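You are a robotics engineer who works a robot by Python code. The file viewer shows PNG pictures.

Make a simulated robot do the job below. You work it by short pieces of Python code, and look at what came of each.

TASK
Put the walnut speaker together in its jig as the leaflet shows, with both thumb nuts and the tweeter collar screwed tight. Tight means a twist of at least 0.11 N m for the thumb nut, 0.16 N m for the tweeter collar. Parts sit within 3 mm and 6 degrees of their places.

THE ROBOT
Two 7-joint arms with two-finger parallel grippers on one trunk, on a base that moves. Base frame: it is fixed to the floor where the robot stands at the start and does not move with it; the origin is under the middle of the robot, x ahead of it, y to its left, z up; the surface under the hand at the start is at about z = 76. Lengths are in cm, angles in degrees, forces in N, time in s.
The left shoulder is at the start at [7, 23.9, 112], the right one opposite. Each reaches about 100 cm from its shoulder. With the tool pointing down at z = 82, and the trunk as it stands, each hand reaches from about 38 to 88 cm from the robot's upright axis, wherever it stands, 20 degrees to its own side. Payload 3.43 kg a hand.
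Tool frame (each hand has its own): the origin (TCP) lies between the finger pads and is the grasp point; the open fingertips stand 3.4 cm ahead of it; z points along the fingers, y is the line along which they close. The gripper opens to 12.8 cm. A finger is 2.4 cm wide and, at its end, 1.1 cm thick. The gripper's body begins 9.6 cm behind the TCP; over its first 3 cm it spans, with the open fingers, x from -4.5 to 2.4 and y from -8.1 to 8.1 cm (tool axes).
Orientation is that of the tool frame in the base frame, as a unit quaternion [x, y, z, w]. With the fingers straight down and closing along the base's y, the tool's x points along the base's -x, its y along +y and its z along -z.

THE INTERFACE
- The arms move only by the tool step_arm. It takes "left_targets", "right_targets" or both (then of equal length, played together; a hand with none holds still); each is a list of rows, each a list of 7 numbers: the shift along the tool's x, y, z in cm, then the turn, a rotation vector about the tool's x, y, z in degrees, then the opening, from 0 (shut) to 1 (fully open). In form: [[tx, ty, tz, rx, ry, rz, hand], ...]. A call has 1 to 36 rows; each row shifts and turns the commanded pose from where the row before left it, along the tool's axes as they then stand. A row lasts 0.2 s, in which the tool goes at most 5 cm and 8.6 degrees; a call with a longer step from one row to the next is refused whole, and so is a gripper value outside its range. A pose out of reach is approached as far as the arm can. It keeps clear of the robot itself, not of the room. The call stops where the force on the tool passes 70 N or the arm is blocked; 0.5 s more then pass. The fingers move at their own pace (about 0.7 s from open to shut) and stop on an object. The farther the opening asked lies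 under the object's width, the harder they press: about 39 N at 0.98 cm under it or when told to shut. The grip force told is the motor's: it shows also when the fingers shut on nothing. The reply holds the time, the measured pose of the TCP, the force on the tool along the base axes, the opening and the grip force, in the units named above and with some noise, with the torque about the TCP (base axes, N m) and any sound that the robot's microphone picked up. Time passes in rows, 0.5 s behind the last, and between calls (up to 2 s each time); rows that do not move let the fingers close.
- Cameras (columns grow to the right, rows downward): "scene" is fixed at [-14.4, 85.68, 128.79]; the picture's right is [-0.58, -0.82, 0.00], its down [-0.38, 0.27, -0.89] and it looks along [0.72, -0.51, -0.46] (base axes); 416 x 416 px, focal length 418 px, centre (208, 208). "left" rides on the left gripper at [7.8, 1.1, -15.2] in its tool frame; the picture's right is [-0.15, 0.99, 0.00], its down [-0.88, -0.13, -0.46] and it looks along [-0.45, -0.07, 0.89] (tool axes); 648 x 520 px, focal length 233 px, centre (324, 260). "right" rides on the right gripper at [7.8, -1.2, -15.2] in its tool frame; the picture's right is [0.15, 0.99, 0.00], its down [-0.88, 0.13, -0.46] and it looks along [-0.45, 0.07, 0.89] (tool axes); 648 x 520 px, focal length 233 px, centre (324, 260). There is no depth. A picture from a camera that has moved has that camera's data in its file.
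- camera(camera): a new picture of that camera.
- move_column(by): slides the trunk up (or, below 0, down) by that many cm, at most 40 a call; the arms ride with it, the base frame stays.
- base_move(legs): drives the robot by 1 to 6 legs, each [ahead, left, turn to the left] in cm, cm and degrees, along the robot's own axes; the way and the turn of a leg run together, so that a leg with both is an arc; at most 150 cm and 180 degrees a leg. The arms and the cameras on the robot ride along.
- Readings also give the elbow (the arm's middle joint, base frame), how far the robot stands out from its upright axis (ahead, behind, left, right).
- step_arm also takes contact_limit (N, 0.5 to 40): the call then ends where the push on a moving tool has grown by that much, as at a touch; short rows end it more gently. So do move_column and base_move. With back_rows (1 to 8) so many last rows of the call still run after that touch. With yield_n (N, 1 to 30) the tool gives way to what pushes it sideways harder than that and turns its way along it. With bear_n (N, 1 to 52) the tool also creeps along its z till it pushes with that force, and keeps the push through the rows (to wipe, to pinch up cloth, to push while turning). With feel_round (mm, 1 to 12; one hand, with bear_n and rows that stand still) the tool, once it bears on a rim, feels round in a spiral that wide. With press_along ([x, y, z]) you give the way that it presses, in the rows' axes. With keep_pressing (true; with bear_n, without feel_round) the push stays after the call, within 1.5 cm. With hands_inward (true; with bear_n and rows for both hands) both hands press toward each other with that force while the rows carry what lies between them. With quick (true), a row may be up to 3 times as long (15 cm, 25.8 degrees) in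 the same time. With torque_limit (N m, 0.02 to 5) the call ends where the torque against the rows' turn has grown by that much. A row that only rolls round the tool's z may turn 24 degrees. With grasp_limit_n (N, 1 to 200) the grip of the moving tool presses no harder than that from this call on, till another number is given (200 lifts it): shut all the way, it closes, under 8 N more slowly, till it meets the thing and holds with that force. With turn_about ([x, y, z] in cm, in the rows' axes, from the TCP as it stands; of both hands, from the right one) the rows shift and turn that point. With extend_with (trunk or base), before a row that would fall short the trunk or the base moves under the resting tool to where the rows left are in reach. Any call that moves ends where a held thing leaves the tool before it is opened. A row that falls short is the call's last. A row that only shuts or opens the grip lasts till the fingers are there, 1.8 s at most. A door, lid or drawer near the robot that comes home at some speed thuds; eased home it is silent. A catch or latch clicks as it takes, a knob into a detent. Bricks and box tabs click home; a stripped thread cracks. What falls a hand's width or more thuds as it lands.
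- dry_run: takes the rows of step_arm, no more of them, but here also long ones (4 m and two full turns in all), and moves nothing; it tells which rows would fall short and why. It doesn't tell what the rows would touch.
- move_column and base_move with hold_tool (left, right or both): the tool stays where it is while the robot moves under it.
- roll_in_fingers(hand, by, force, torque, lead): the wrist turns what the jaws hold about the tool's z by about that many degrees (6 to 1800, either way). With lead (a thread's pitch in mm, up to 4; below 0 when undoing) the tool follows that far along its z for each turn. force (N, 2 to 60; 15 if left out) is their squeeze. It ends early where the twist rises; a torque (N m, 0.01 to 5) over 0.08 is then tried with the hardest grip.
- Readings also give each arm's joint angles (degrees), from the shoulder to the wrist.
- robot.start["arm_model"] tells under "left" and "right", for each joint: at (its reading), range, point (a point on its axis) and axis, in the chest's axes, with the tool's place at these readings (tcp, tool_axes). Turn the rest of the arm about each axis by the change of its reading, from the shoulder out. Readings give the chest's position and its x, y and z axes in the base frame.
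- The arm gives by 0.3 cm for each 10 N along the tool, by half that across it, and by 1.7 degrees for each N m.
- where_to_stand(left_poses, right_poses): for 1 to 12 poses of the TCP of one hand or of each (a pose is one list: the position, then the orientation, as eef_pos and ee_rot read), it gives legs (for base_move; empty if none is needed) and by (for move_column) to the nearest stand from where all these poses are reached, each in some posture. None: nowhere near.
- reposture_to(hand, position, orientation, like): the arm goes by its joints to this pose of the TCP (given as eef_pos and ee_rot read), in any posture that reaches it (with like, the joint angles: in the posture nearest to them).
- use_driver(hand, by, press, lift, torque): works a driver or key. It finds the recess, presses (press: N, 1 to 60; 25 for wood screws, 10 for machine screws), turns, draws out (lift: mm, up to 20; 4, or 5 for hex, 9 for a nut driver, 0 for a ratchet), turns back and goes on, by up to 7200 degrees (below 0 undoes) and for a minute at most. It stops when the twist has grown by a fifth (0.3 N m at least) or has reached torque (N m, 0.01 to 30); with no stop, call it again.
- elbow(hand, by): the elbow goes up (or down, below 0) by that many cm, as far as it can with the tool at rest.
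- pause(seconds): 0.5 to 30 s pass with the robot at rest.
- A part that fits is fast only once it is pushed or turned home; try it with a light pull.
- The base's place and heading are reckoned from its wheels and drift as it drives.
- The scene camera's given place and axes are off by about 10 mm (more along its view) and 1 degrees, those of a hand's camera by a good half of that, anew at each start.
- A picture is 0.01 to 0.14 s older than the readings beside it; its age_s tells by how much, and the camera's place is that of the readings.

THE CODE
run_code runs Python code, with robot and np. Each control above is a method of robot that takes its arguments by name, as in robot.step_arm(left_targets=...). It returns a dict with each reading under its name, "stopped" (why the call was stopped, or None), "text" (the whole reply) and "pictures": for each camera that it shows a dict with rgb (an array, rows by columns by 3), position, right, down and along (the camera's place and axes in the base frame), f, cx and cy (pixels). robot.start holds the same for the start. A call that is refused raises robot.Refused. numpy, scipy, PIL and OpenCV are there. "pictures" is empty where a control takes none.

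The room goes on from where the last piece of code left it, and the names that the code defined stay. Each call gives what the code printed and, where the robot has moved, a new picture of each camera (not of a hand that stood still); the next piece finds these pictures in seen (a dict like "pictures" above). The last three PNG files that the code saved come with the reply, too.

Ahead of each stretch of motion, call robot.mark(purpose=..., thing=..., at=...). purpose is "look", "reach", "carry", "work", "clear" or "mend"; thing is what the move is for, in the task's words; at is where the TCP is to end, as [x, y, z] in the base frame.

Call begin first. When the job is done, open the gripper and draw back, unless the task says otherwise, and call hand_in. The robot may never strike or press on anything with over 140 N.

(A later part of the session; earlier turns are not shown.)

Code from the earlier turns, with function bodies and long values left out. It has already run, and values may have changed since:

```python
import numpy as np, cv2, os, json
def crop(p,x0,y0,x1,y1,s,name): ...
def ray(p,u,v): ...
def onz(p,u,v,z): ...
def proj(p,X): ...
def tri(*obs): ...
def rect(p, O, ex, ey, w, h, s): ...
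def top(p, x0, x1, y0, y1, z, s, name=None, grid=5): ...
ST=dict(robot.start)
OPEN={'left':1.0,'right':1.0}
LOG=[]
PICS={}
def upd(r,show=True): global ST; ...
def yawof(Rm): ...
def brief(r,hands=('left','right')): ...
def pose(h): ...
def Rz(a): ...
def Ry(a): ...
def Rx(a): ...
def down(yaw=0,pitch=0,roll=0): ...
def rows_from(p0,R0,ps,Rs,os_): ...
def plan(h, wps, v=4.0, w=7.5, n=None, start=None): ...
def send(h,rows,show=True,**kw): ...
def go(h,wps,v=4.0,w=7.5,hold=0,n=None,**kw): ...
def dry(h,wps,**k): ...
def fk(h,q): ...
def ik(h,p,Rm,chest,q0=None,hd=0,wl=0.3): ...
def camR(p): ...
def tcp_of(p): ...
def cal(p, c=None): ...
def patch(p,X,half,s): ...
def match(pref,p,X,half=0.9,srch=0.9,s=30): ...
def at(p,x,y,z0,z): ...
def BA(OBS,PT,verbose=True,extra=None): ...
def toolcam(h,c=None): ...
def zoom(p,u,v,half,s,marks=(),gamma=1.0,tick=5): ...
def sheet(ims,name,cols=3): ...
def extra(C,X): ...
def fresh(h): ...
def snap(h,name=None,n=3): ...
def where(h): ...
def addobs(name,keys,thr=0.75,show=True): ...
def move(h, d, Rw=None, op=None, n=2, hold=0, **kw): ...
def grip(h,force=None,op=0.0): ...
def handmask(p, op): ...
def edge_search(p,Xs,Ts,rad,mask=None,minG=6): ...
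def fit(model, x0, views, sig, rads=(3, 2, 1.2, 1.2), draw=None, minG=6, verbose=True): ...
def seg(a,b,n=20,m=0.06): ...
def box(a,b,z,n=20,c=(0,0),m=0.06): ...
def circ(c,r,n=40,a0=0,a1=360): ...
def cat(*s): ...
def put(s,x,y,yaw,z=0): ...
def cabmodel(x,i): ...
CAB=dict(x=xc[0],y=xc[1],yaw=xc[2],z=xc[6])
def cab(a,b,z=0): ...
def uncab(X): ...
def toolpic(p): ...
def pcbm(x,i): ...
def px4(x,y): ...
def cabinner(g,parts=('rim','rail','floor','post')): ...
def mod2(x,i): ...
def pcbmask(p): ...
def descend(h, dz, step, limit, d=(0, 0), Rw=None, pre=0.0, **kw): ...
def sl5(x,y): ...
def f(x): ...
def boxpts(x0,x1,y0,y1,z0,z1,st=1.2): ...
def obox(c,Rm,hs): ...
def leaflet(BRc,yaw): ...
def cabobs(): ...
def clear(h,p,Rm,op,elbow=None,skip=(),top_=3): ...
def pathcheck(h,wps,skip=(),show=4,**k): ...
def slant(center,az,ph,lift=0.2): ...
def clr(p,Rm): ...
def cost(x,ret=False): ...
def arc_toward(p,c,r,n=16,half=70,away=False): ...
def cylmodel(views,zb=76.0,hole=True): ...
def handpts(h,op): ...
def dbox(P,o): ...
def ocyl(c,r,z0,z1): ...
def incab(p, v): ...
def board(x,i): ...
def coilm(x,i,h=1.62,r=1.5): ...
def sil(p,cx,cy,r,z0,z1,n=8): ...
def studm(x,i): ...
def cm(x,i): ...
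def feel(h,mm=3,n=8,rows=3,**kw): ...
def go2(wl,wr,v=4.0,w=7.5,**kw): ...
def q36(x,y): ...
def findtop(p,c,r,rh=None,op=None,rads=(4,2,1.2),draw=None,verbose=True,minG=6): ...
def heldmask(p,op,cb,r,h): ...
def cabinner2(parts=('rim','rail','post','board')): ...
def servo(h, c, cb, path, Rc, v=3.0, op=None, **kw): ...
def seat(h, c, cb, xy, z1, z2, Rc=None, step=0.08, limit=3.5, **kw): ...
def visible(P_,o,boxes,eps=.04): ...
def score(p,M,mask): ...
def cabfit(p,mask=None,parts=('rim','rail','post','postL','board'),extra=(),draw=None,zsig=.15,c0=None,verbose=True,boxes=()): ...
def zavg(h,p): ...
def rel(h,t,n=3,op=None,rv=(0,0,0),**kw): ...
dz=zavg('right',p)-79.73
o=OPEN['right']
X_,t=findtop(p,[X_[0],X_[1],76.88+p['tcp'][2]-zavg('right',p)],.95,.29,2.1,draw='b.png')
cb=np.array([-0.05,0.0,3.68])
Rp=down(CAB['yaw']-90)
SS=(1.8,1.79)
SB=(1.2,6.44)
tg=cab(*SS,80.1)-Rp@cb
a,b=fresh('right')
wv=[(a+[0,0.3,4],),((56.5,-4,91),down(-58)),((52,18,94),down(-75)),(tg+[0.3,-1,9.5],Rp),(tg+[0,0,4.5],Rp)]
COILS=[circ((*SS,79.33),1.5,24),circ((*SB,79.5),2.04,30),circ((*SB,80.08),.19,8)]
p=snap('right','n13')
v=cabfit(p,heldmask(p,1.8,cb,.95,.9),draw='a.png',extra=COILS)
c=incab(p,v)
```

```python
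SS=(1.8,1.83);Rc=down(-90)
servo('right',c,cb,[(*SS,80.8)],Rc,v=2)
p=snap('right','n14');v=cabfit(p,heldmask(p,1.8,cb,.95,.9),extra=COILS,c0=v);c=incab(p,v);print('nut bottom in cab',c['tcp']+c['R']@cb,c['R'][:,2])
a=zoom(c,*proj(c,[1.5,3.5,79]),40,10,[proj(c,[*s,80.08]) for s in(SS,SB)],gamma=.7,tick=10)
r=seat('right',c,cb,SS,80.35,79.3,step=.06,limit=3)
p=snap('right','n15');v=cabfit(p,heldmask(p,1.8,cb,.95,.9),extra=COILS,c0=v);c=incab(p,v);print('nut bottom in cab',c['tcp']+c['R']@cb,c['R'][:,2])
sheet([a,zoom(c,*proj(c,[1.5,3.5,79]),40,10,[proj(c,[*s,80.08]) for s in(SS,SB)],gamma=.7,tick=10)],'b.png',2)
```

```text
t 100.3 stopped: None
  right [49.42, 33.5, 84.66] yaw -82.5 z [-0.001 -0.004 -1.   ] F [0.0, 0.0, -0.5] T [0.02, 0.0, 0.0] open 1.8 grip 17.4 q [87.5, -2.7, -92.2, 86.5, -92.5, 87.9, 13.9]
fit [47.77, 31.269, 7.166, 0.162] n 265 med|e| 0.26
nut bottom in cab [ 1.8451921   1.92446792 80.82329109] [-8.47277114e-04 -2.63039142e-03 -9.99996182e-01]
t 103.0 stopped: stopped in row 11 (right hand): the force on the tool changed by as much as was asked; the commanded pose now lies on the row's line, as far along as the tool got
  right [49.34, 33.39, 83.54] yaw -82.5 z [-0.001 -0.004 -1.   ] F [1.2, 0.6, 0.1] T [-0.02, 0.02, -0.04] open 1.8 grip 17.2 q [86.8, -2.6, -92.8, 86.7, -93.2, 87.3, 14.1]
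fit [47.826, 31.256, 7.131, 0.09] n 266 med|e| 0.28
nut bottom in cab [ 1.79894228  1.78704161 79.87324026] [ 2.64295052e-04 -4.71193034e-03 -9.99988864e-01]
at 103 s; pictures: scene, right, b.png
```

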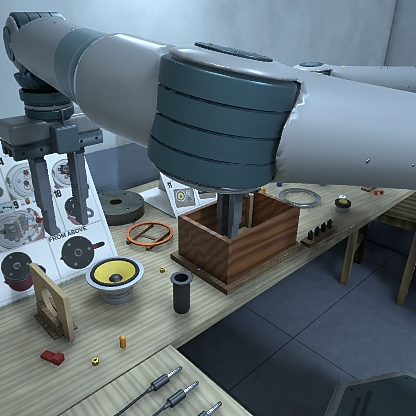

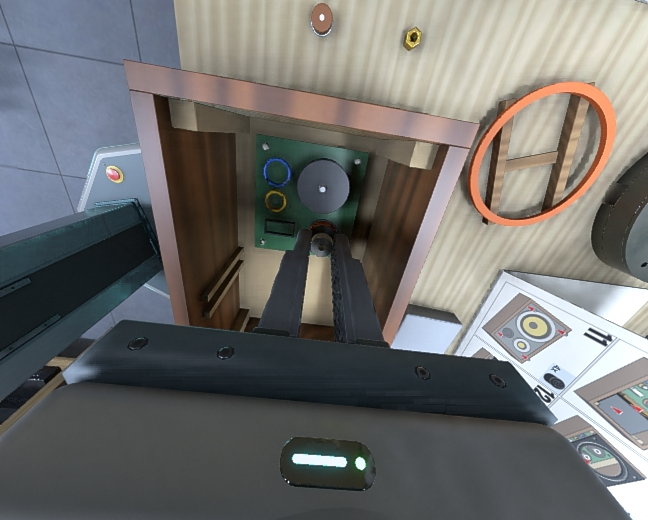

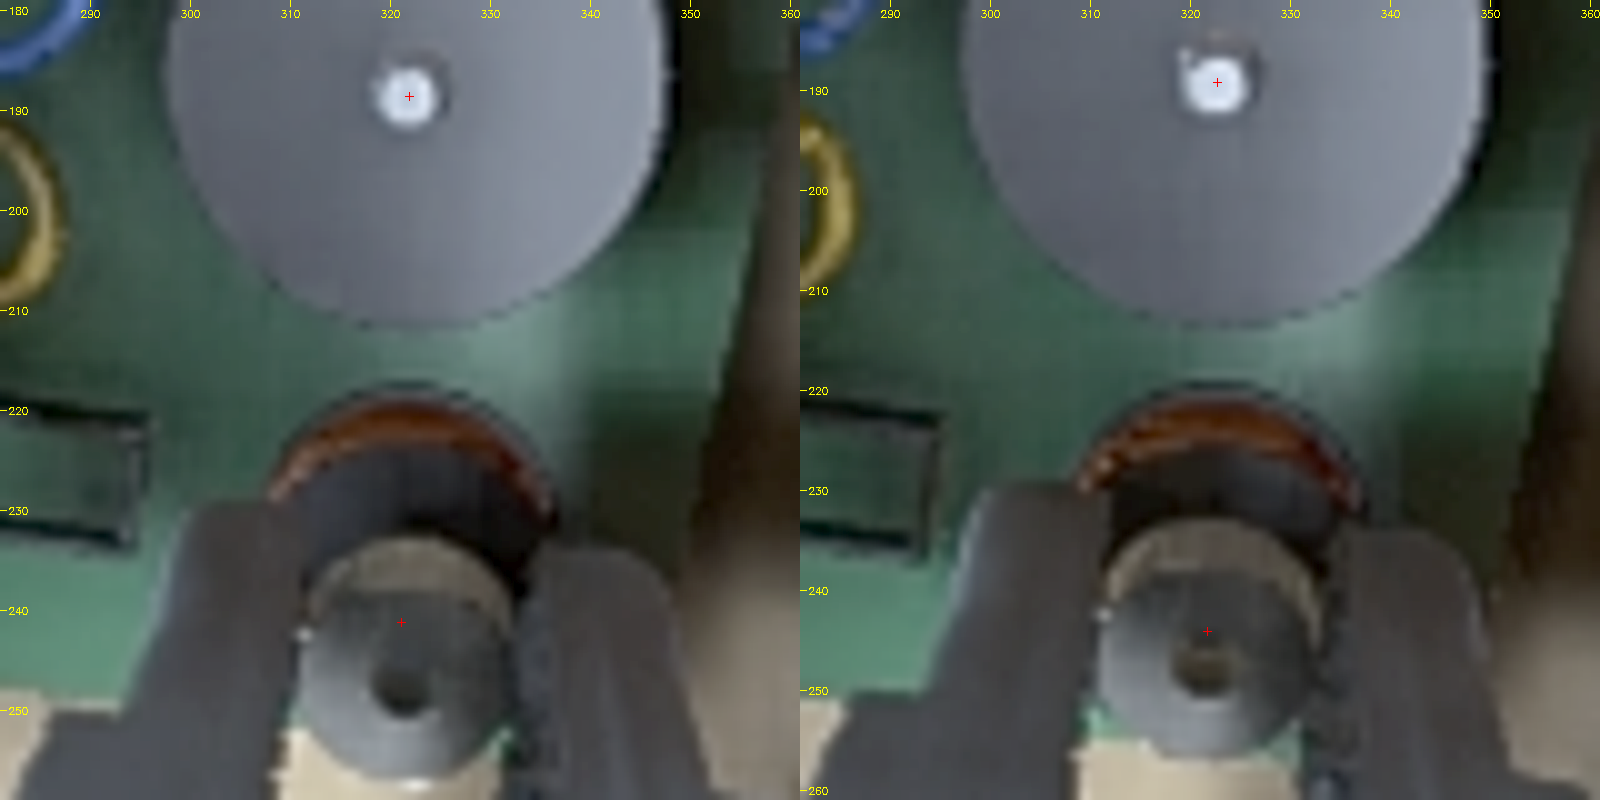

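```python
print([l for l in LOG[-1]['text'].split('\n') if 'allow' in l])
robot.mark(purpose='work',thing='thumb nut',at=ST['right_eef_pos'])
z0=LOG[-1]['right_eef_pos'][2]
r=send('right',[[0,0,0,0,0,0,0]]*2+[[0,0,0,0,0,15,0]]*9,bear_n=3,torque_limit=0.15)
print(r['text'][-350:]);print('sank',z0-r['right_eef_pos'][2])
p=snap('right','n16');v=cabfit(p,heldmask(p,1.8,cb,.95,.9),extra=COILS,c0=v);c=incab(p,v);print('nut bottom in cab',c['tcp']+c['R']@cb,c['R'][:,2])
crop(p,270,190,380,290,9,'a.png')
```

```text
["right joints allow a turn about the tool's z of: [160.0, -180.0]"]
t 105.8 stopped: None
  right [49.31, 33.41, 83.5] yaw 142.4 z [ 0.004 -0.006 -1.   ] F [0.0, 3.1, 2.3] T [0.1, 0.04, 0.0] open 1.8 grip 17.5 q [84.4, -2.6, -89.9, 86.8, -95.9, 90.3, 149.1]
.1]
right_elbow: [58.28, 0.7, 107.87]
right joints allow a turn about the tool's z of: [20.0, -320.0]
trunk travel left (down, up): [-59.9, 34.1]
robot x, y, heading: [5.32, -0.48, 22.2]
stands out: [73.7, 29.9, 66.2, 29.9]
chest position: [5.66, -0.22, 111.85]
chest axes: [[0.9266, 0.3761, -0.0043], [-0.3761, 0.9266, -0.0026], [0.003, 0.004, 1.0]]
sank 0.04000000000000625
fit [47.727, 31.323, 7.146, 0.163] n 268 med|e| 0.24
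nut bottom in cab [ 1.78608359  1.8155903  79.80872668] [ 0.00513925 -0.00678345 -0.99996379]
at 106 s; pictures: scene, right, a.png
```

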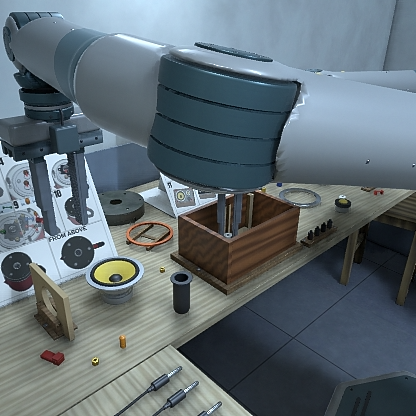

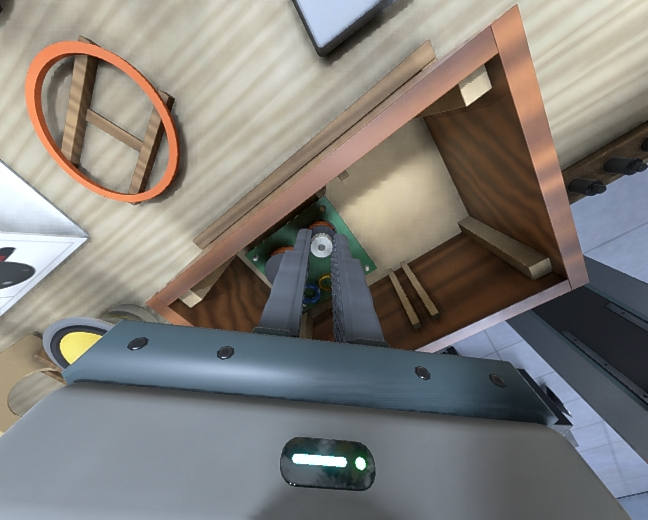

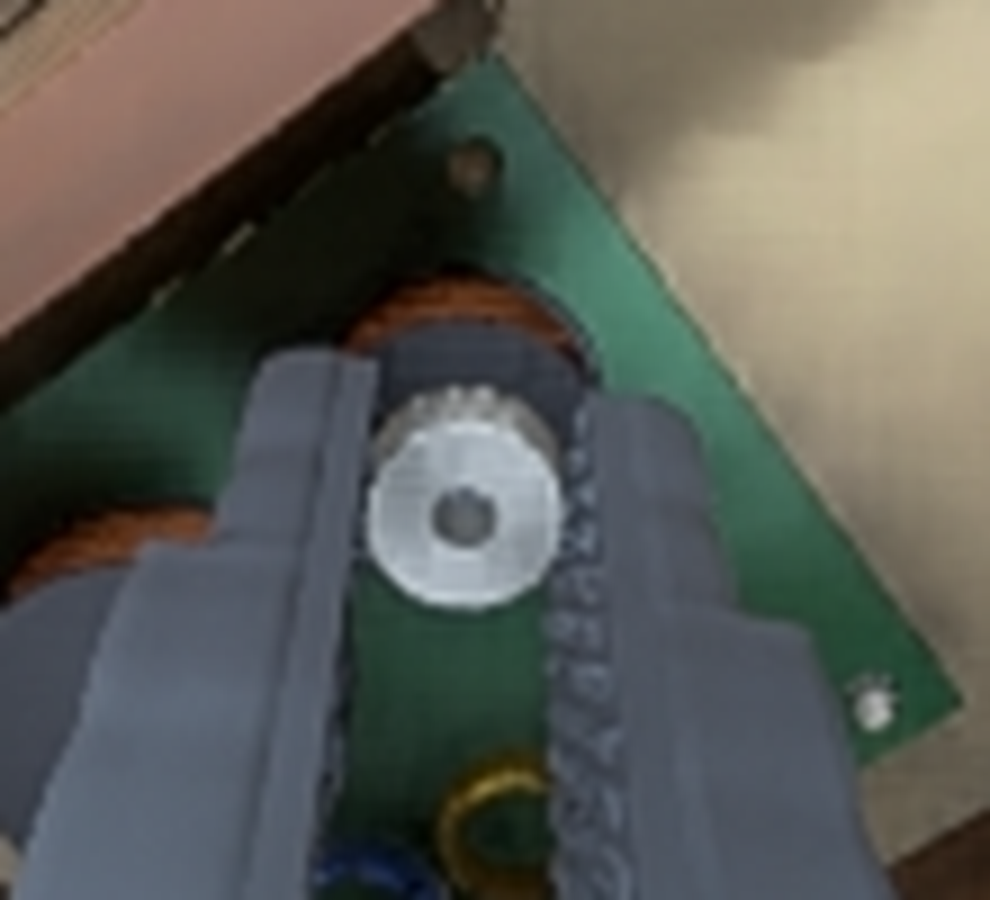

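```python
r=upd(robot.roll_in_fingers(hand='right',by=1800,force=15,torque=0.17,lead=1.0));print(r['text'][-700:])
OPEN['right']=r['right_opening']/12.8
p=snap('right','n17');v=cabfit(p,handmask(p,r['right_opening']),extra=COILS,c0=v);c=incab(p,v);print('tcp in cab',c['tcp'],c['R'][:,2])
crop(p,270,190,380,290,9,'a.png')
```

```text
t 174.2 stopped: the twist at the wrist rose to the torque asked for
  left [46.08, 69.0, 99.0] yaw -172.7 z [-0.002  0.004 -1.   ] F [-0.7, -0.2, -1.0] T [0.01, 0.04, 0.0] open 4.0 grip 0.0 q [110.7, 57.6, -105.4, 80.9, -80.0, 93.9, 7.3]
  right [49.41, 33.43, 83.22] yaw -94.9 z [ 0.002 -0.023 -1.   ] F [-0.1, 0.5, -0.4] T [0.02, 0.02, -0.01] open 2.91 grip 0.0 q [86.7, -3.2, -93.2, 85.7, -92.9, 87.7, 26.2]
lbow: [12.15, 65.31, 119.9]
right_eef_pos: [49.41, 33.43, 83.22]
right_ee_rot: [0.737, 0.676, -0.007, 0.009]
right_force: [-0.1, 0.5, -0.4]
right_mean force: [-0.06, -0.35, 0.02]
right_torque: [0.02, 0.02, -0.01]
right_opening: 2.91
right_grasp_force: 0.0
right_joint angles: [86.7, -3.2, -93.2, 85.7, -92.9, 87.7, 26.2]
right_elbow: [57.96, 1.25, 109.02]
trunk travel left (down, up): [-59.9, 34.1]
robot x, y, heading: [5.32, -0.48, 22.2]
stands out: [73.7, 29.9, 66.2, 30.0]
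chest position: [5.68, -0.24, 111.85]
chest axes: [[0.9265, 0.3762, -0.0044], [-0.3762, 0.9265, -0.0023], [0.0032, 0.0038, 1.0]]
fingers rolled: 987.0
strokes: 8
stopped: the twist at the wrist rose to the torque asked for
fit [47.671, 31.065, 7.026, 0.109] n 240 med|e| 0.24
tcp in cab [ 1.80830774  1.95142295 83.17563959] [-0.00136851 -0.01843245 -0.99982917]
at 174 s; pictures: scene, right, a.png
```

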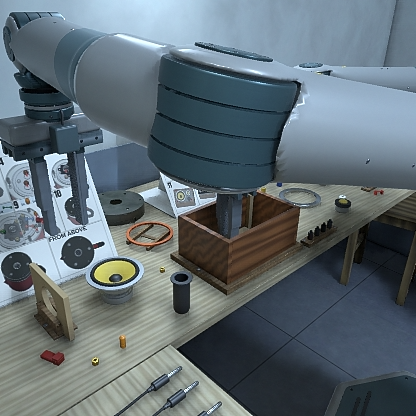

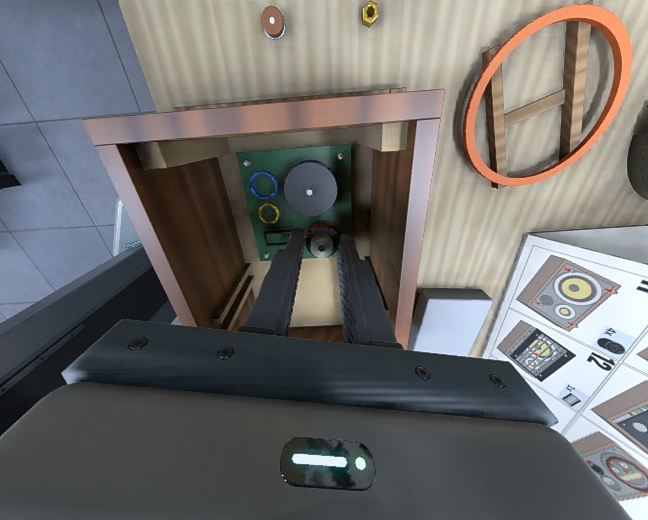

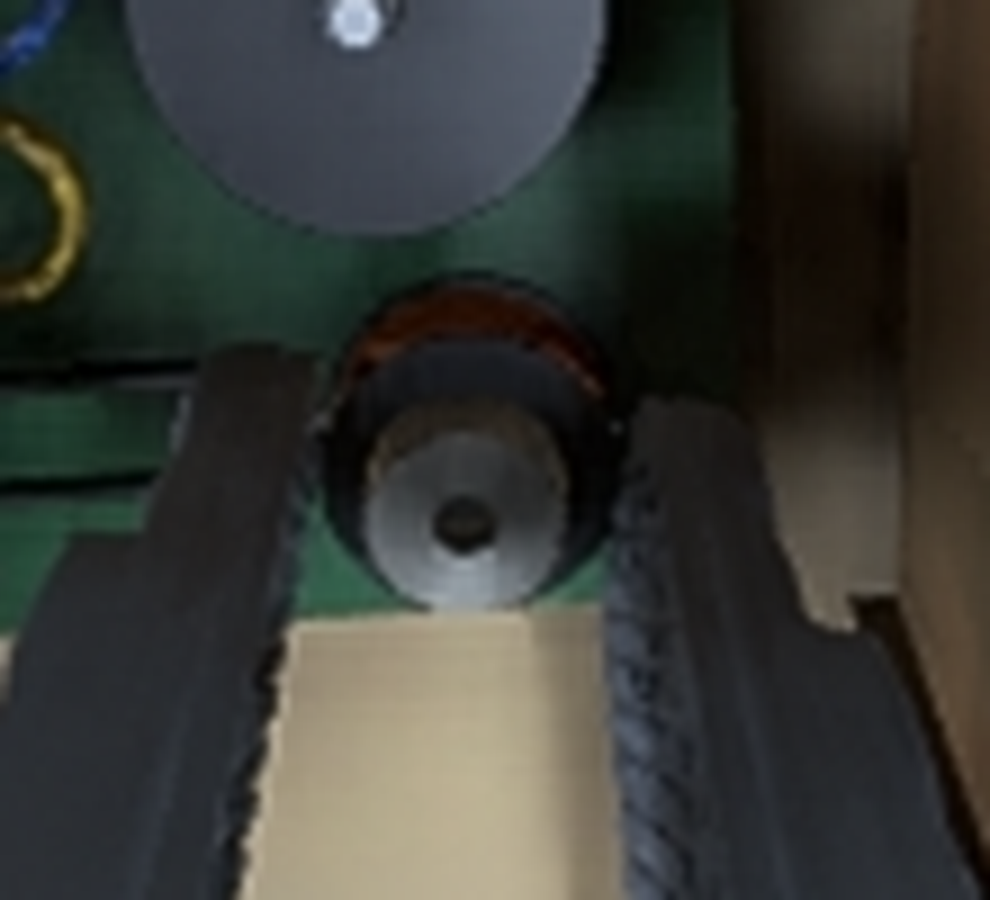

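```python
robot.mark(purpose='clear',thing='thumb nut',at=[49.6,32,93])
a,b=fresh('right')
go('right',[(a+[0,0,4],down(-94)),(a+[0.3,-1.2,9.6],down(-88))],v=3.5)
p=snap('right','n18');pl=snap('left','br1')
n0=np.array([52.95,-12.85,76.88]);Rn=down(-50)
robot.mark(purpose='reach',thing='thumb nut',at=[52.95,-12.85,79.7])
wv=[((52,18,94),down(-75),3.2),((54,-5,89.5),down(-55)),(n0*[1,1,0]+[0,0.5,85],Rn),(n0*[1,1,0]+[0,0,81.3],Rn,3.0)]
pathcheck('right',wv,show=2)
go('right',wv)
p=snap('right','n20');n0[2]=76.88+p['tcp'][2]-zavg('right',p);X_,t=findtop(p,n0,.93,.27,2.8,draw='a.png',rads=(5,2,1.2));print(p['tcp'],X_,t,p['R'][:,2])
sheet([zoom(pl,572,172,26,14,gamma=.7),zoom(cal(PICS['n18']),310,195,26,14,gamma=.7)],'b.png',2)
```

```text
t 175.6 stopped: None
  right [49.77, 32.31, 92.88] yaw -87.6 z [-0.001 -0.001 -1.   ] F [-0.3, 0.5, -0.3] T [-0.01, 0.03, -0.02] open 2.91 grip 0.1 q [93.7, -0.9, -87.1, 88.7, -86.4, 92.8, 19.3]
14 rows; ik 0 [  84.   65.  -96.  140. -100.   85.  -32.] every row is in reach
    ((3.4, 'fing', 'cF'), 0, [50.0, 31.0, 93.0])
    ((3.6, 'fing', 'cF'), 1, [51.0, 28.0, 93.0])
t 179.8 stopped: None
  right [52.65, -12.61, 81.39] yaw -50.2 z [ 0.002  0.004 -1.   ] F [-0.7, 0.8, 0.0] T [0.0, 0.01, 0.01] open 2.99 grip 0.1 q [80.6, 64.0, -91.7, 140.9, -100.9, 86.6, -30.5]
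fit [52.949, -12.766] n 36 med|e| 0.22
[ 52.75350517 -12.67576907  81.32838412] [ 52.94943176 -12.76613891  76.84919206] [-0.2010045   0.08008086  4.47916284] [ 0.00127114  0.00283945 -0.99999516]
at 180 s; pictures: scene, right, a.png, b.png
```

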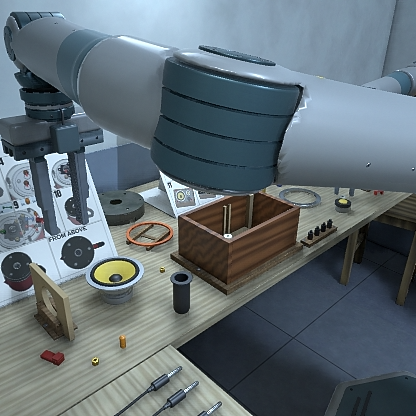

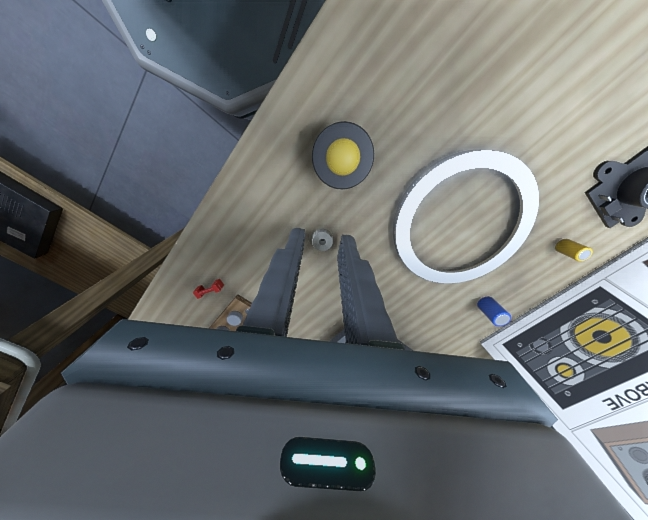

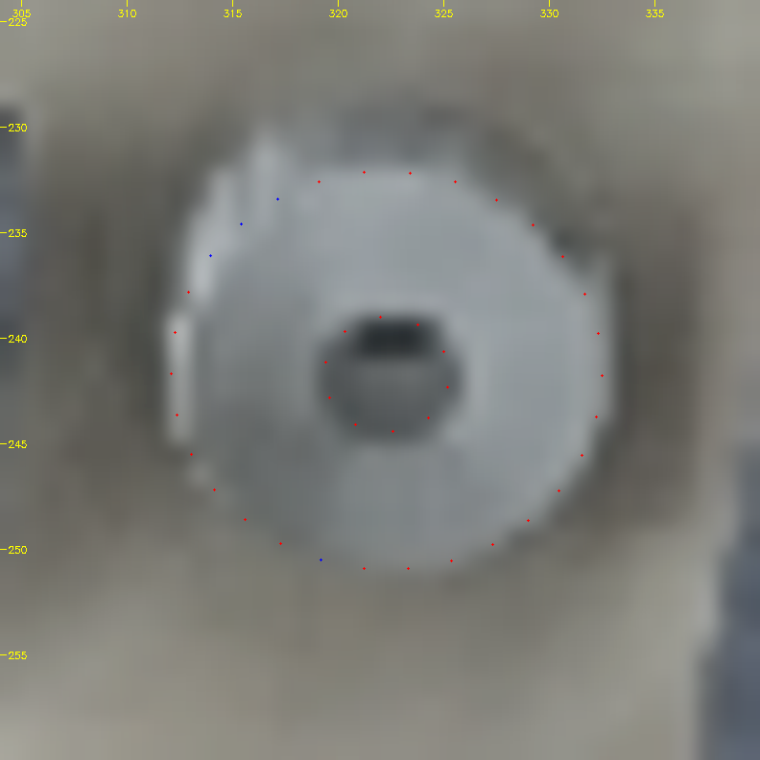

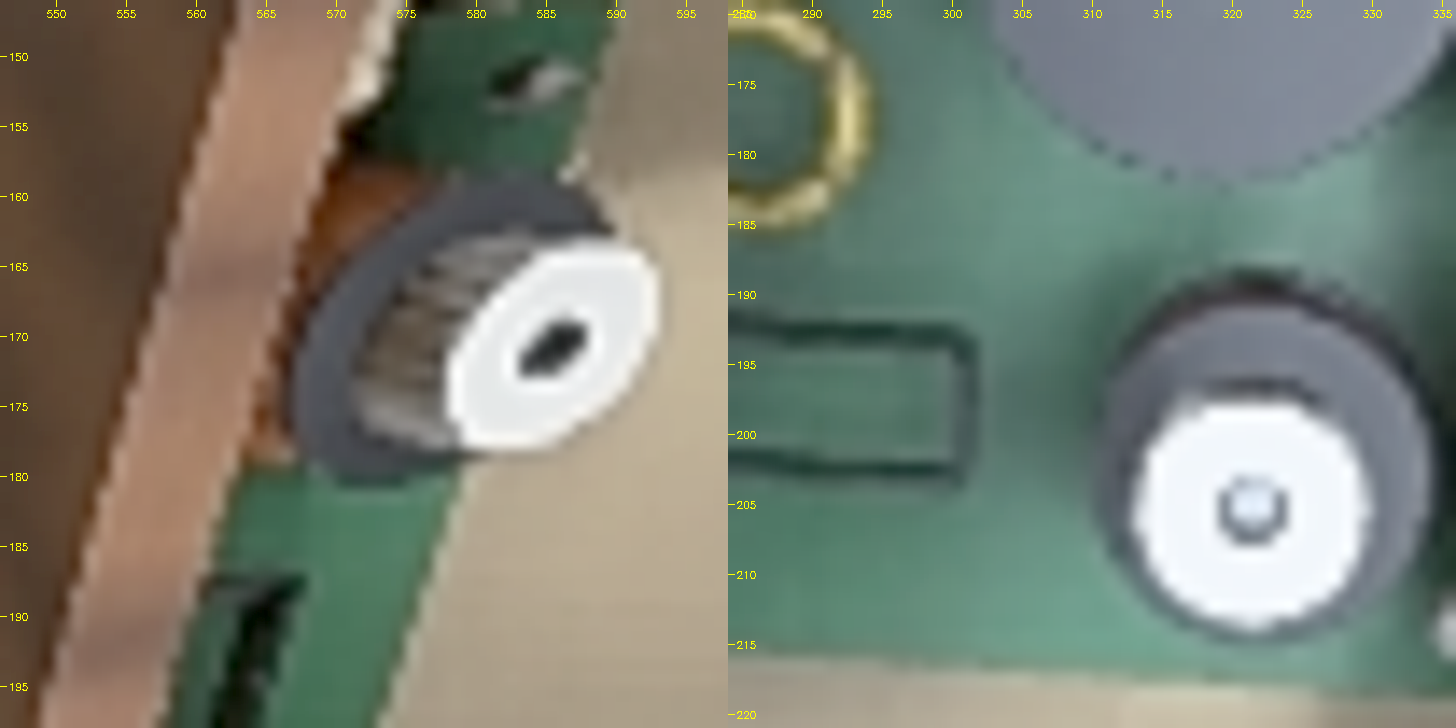

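```python
def down_grip(h,t,force,op=None,n=3):
    o0=OPEN[h];o=o0 if op is None else op/12.8;w_=np.array([.3,.45,.25]) if n==3 else np.ones(n)/n
    rows=[[*map(float,np.array(t)*a),0,0,0,float(o0+(o-o0)*b)] for a,b in zip(w_,np.cumsum(w_))]+[[0,0,0,0,0,0,o]]*2+[[0,0,0,0,0,0,0]]
    return send(h,rows,grasp_limit_n=force)
down_grip('right',[t[0]-0.02,t[1],zavg('right',p)-79.66],20)
p=snap('right','n21');X_,t=findtop(p,[X_[0],X_[1],76.88+p['tcp'][2]-zavg('right',p)],.95,.29,2.1,draw='a.png');print(p['tcp'],t)
if 1.6<ST['right_opening']<2 and abs(t[0])<.12:
    cb=np.array([t[0],0,t[2]+.88]);Rp=down(CAB['yaw']-90);tg=cab(*SB,80.1)-Rp@cb
    robot.mark(purpose='carry',thing='thumb nut',at=tg.tolist())
    a,b=fresh('right')
    wv=[(a+[0,0.2,5],),((53.5,-4,91),down(-58)),((51,19,94),down(-75)),(tg+[0.3,-1.5,9.8],Rp),(tg+[0,0,4.5],Rp)]
    go('right',wv)
    COILS=[circ((*SS,79.38),1.5,24),circ((*SB,79.5),2.04,30),circ((*SS,80.3),.93,16)]
    p=snap('right','n22');v=cabfit(p,heldmask(p,1.8,cb,.95,.9),extra=COILS);c=incab(p,v);print('nut bottom in cab',c['tcp']+c['R']@cb,c['R'][:,2])
    sheet([zoom(c,*proj(c,[*SB,79]),40,10,[proj(c,[*SB,80.08])],gamma=.7,tick=10)],'b.png',1)
```

```text
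t 181.7 stopped: None
  right [52.91, -12.9, 79.62] yaw -50.2 z [ 0.001  0.002 -1.   ] F [-0.2, -0.2, -0.1] T [0.01, -0.01, 0.01] open 1.72 grip 18.4 q [78.3, 64.1, -93.4, 139.7, -104.2, 84.9, -31.5]
fit [52.846, -12.84] n 24 med|e| 0.21
[ 53.00632401 -12.95065504  79.46284888] [ 0.18213303 -0.05569069  2.6616942 ]
at 182 s; pictures: scene, right, a.png
```

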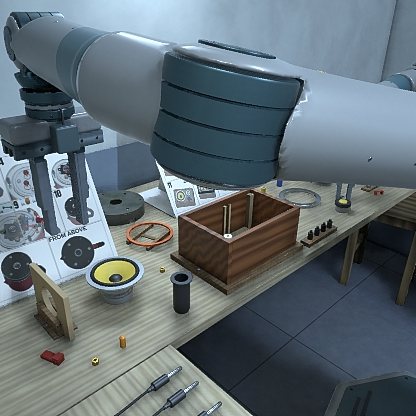

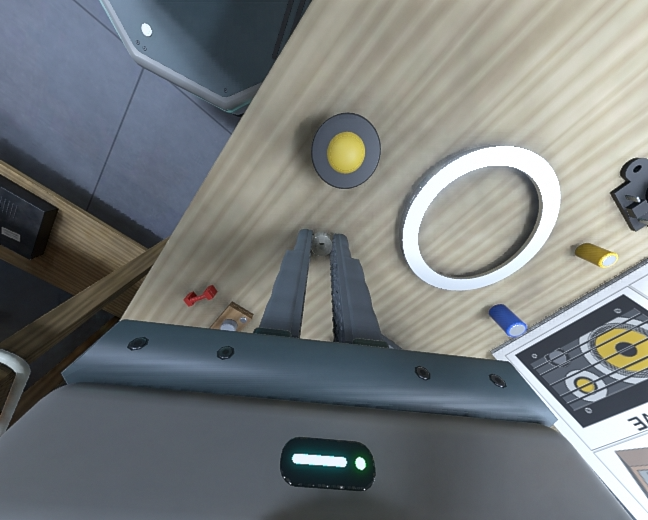

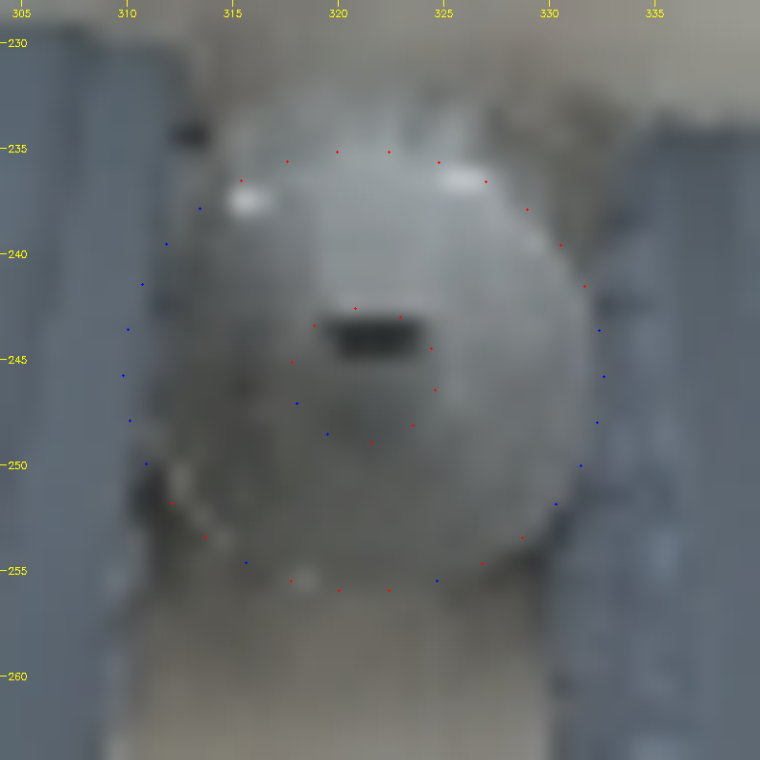

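```python
cb=np.array([0.14,0,3.55]);Rp=down(CAB['yaw']-90);tg=cab(*SB,80.1)-Rp@cb
robot.mark(purpose='carry',thing='thumb nut',at=tg.tolist())
a,b=fresh('right')
wv=[(a+[0,0.2,5],),((53.5,-4,91),down(-58)),((51,19,94),down(-75)),(tg+[0.3,-1.5,9.8],Rp),(tg+[0,0,4.5],Rp)]
go('right',wv)
COILS=[circ((*SS,79.38),1.5,24),circ((*SB,79.5),2.04,30),circ((*SS,80.3),.93,16)]
p=snap('right','n22');v=cabfit(p,heldmask(p,1.8,cb,.95,.9),extra=COILS,draw='a.png');c=incab(p,v);print('nut bottom in cab',c['tcp']+c['R']@cb,c['R'][:,2])
tc=toolcam('right')
sheet([zoom(c,322,232,30,14,[proj(c,[*SB,80.08]),proj(tc,cb-[0,0,.88])],gamma=.7,tick=5)],'b.png',1)
```

```text
t 186.7 stopped: None
  right [48.1, 37.69, 88.27] yaw -82.1 z [ 0.005 -0.007 -1.   ] F [-0.1, 0.0, 0.0] T [-0.01, 0.0, 0.0] open 1.72 grip 19.1 q [91.2, -8.8, -90.7, 78.8, -89.0, 89.6, 12.0]
fit [47.799, 31.26, 7.13, 0.084] n 212 med|e| 0.27
nut bottom in cab [ 1.04169076  6.40944799 84.64306412] [ 0.00233658 -0.00493368 -0.9999851 ]
at 187 s; pictures: scene, right, a.png, b.png
```

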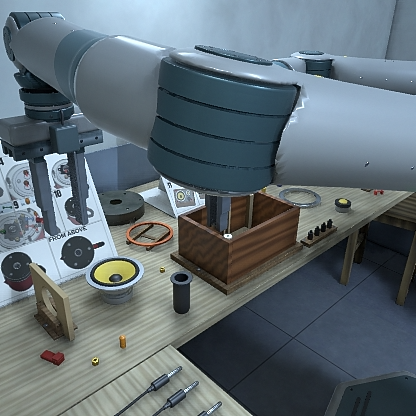

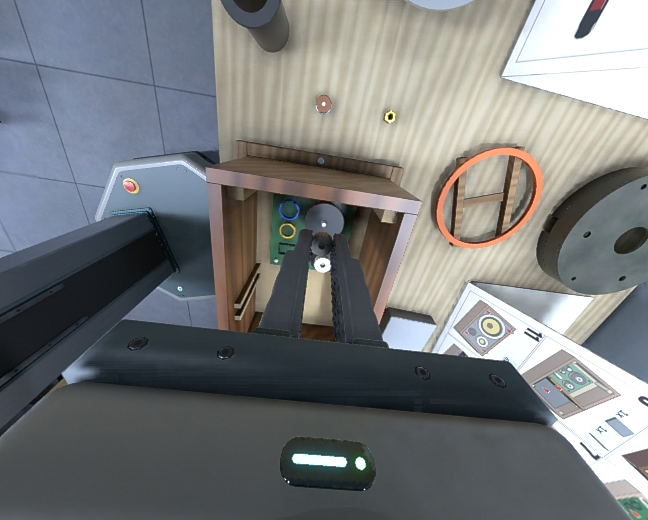

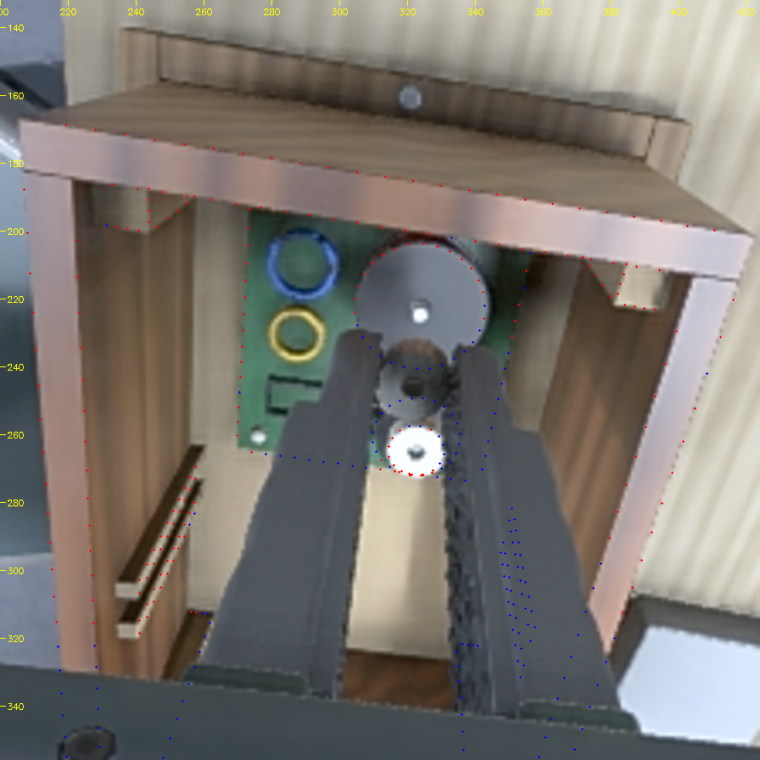

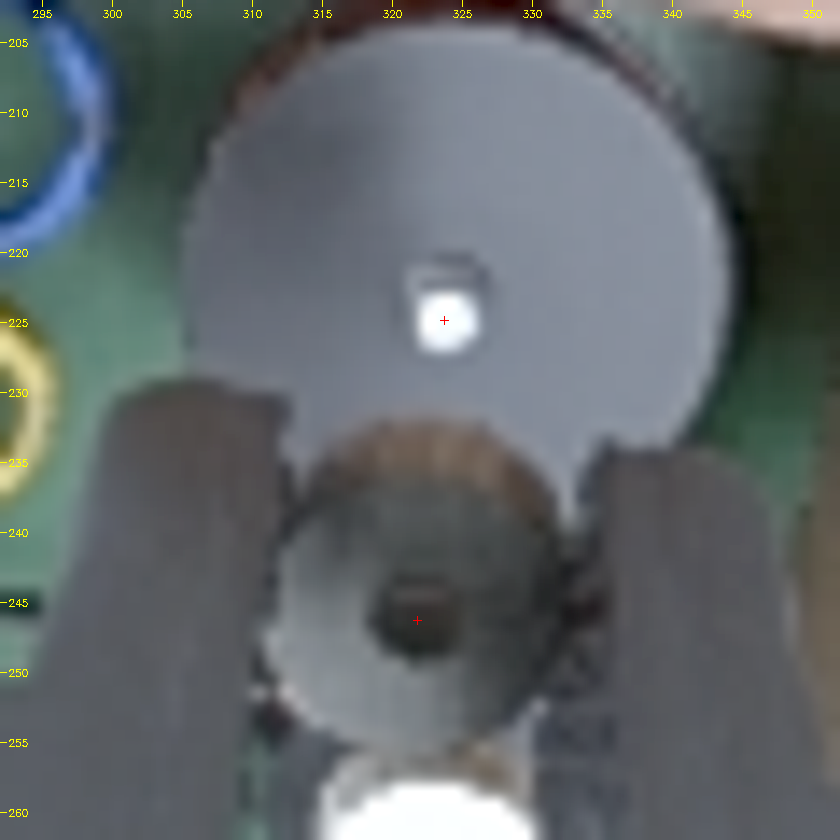

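```python
SB=(1.21,6.44)
servo('right',c,cb,[(*SB,80.8)],Rc,v=2)
p=snap('right','n23');v=cabfit(p,heldmask(p,1.8,cb,.95,.9),extra=COILS,c0=v);c=incab(p,v);print('nut bottom in cab',c['tcp']+c['R']@cb,c['R'][:,2])
r=seat('right',c,cb,SB,80.35,79.3,step=.06,limit=3)
p=snap('right','n24');v=cabfit(p,heldmask(p,1.8,cb,.95,.9),extra=COILS,c0=v,draw='a.png');c=incab(p,v);print('nut bottom in cab',c['tcp']+c['R']@cb,c['R'][:,2])
```

```text
t 187.7 stopped: None
  right [48.16, 37.68, 84.36] yaw -82.9 z [ 0.004  0.004 -1.   ] F [-0.1, -0.6, 0.1] T [0.03, -0.02, 0.02] open 1.72 grip 18.8 q [88.2, -8.5, -92.9, 78.8, -91.7, 86.7, 12.3]
fit [47.783, 31.133, 7.151, 0.158] n 171 med|e| 0.28
nut bottom in cab [ 1.28056275  6.48696171 80.79400522] [ 0.0018502   0.00475491 -0.99998698]
t 189.9 stopped: stopped in row 9 (right hand): the force on the tool changed by as much as was asked; the commanded pose now lies on the row's line, as far along as the tool got
  right [48.17, 37.7, 83.65] yaw -82.9 z [ 0.002  0.006 -1.   ] F [2.1, 1.2, 0.1] T [0.03, 0.03, 0.02] open 1.69 grip 18.7 q [87.5, -8.4, -93.4, 79.0, -92.3, 86.1, 12.5]
fit [47.764, 31.141, 7.26, 0.112] n 158 med|e| 0.27
nut bottom in cab [ 1.20286411  6.46867102 79.95217792] [ 4.72752086e-04  8.09909547e-03 -9.99967090e-01]
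at 190 s; pictures: scene, right, a.png
```

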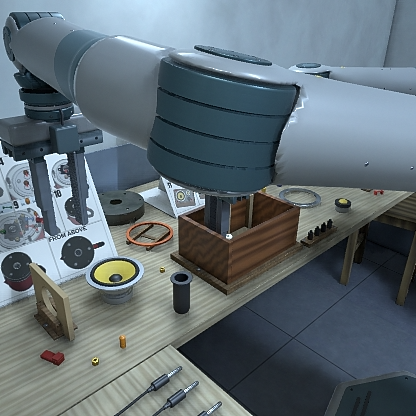

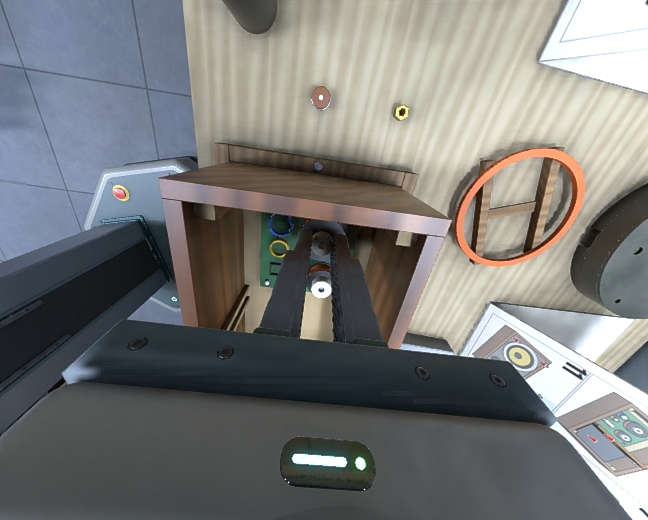

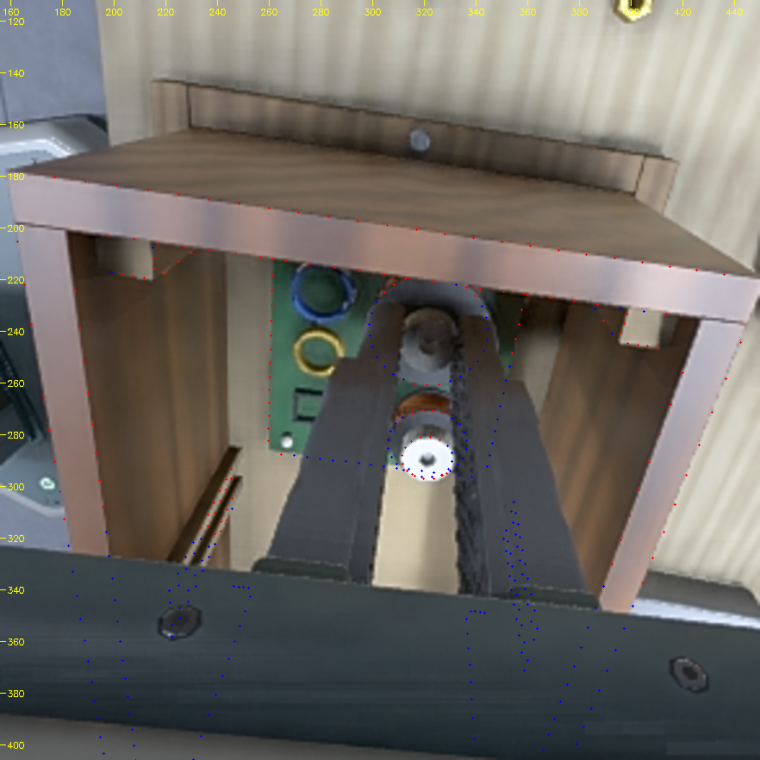

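```python
robot.mark(purpose='work',thing='thumb nut',at=ST['right_eef_pos'])
z0=LOG[-1]['right_eef_pos'][2]
r=send('right',[[0,0,0,0,0,0,0]]*3+[[0,0,0,0,0,15,0]]*9,bear_n=3.5,torque_limit=0.15,turn_about=[0.14,0,3.4])
print('sank',z0-r['right_eef_pos'][2])
p=snap('right','n25');v=cabfit(p,heldmask(p,1.8,cb,.95,.9),extra=COILS,c0=v);c=incab(p,v);print('nut bottom in cab',c['tcp']+c['R']@cb,c['R'][:,2])
pl=snap('left')
sheet([zoom(c,322,240,30,14,[proj(c,[*SB,80.08]),proj(tc,cb-[0,0,.88])],gamma=.7,tick=5),zoom(cal(PICS['n24']),322,240,30,14,[proj(tc,cb-[0,0,.88])],gamma=.5,tick=5)],'b.png',2)
```

```text
t 192.9 stopped: None
  right [48.01, 37.88, 83.54] yaw 142.1 z [-0.003  0.003 -1.   ] F [0.4, 0.2, 3.1] T [-0.07, 0.11, 0.05] open 1.69 grip 18.5 q [86.1, -8.9, -91.7, 78.1, -93.8, 87.7, 147.1]
sank 0.10999999999999943
fit [47.69, 31.296, 7.128, 0.173] n 282 med|e| 0.28
nut bottom in cab [ 1.2038787   6.43023458 79.86686212] [ 1.91381863e-04  3.35232710e-03 -9.99994363e-01]
at 193 s; pictures: scene, right, b.png
```

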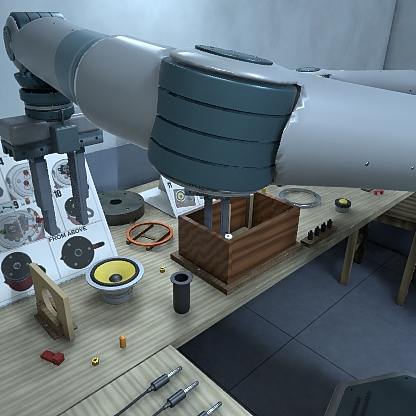

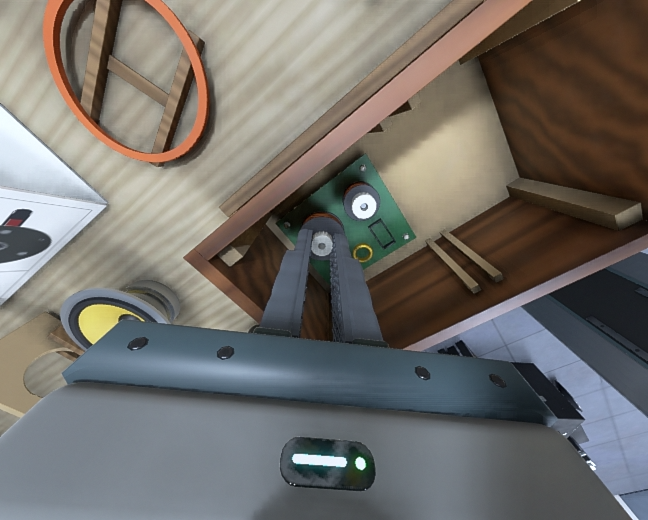

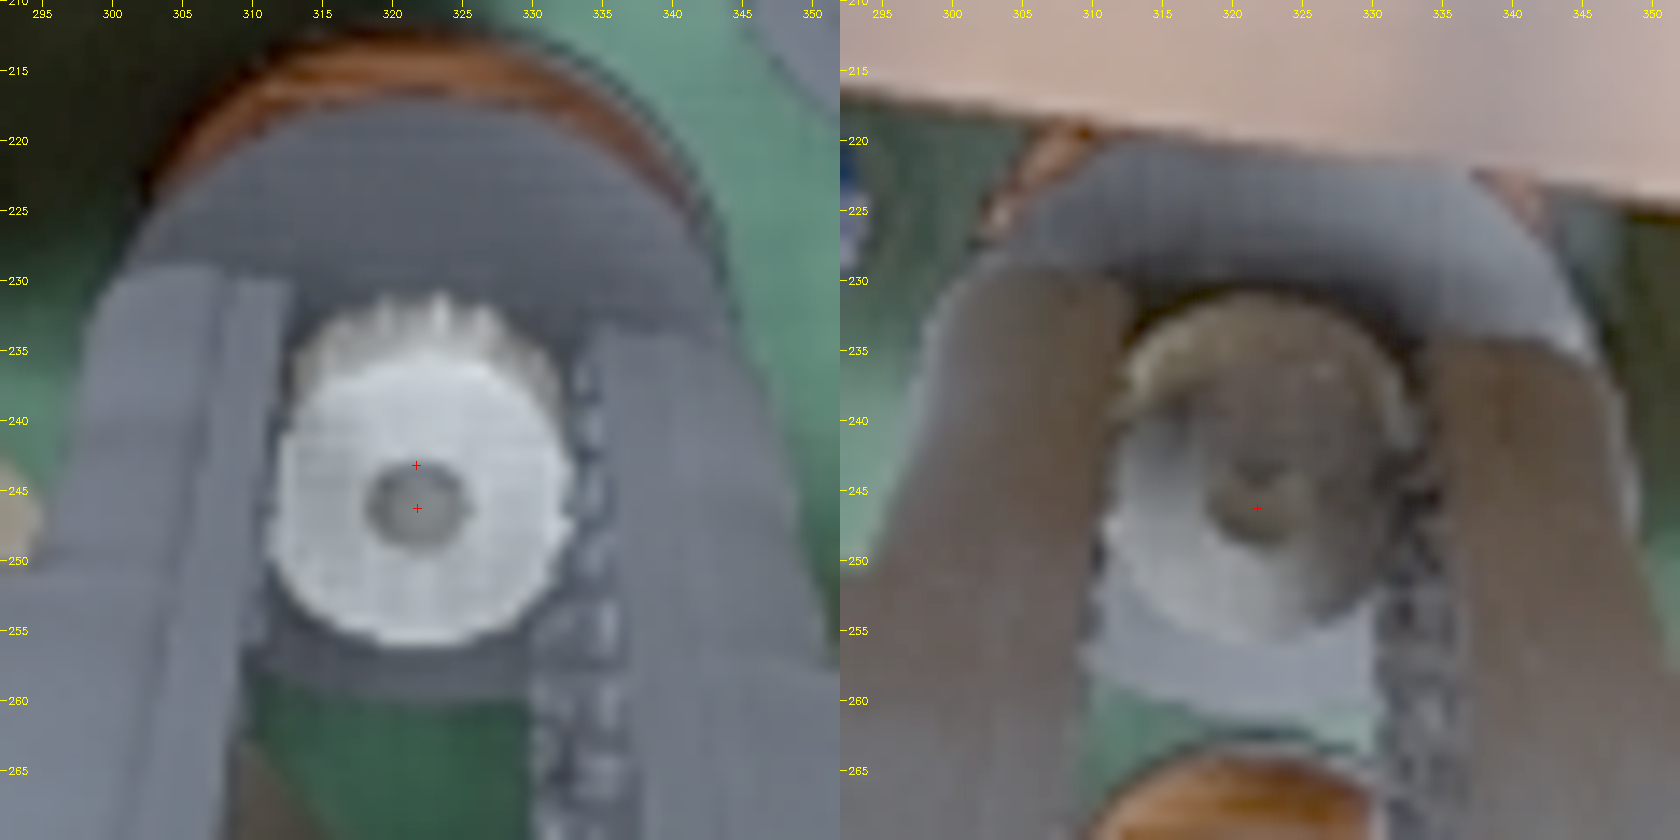

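```python
a,b=pose('right');o=2.6/12.8
axis=a+b@[0.14,0,0]+[0,0,0.1]
N=7;ps=[a+(axis-a)*min(1,(i+1)/2) for i in range(N)];Rs=[b@Rz(-135*(i+1)/N) for i in range(N)]
rows=[[0,0,0,0,0,0,o]]+rows_from(a,b,ps,Rs,[o]*N)
try: send('right',rows)
except robot.Refused as e:
    print('refused',e);rows=[[0,0,0,0,0,0,o],[0.14,0,-0.1,0,0,0,o]]+[[0,0,0,0,0,-135/7,o]]*7;send('right',rows)
p=snap('right','n26');v=cabfit(p,handmask(p,2.6),extra=COILS,c0=v);c=incab(p,v);print('tool axis at nut',c['tcp']+c['R']@[0,0,3.3],c['R'][:,2])
sheet([zoom(c,322,240,30,14,[proj(c,[*SB,80.7])],gamma=.6,tick=5)],'b.png',1)
```

```text
t 195.3 stopped: None
  right [48.07, 37.75, 83.51] yaw -82.5 z [ 0.001  0.004 -1.   ] F [-0.1, -0.1, 0.3] T [0.0, 0.04, 0.02] open 2.64 grip 0.0 q [87.6, -8.7, -93.7, 78.4, -91.9, 85.9, 11.9]
fit [47.811, 31.149, 7.279, 0.088] n 164 med|e| 0.27
tool axis at nut [ 1.21455026  6.45749287 80.12526861] [-9.34495063e-05  5.44727395e-03 -9.99985159e-01]
at 195 s; pictures: scene, right, b.png
```

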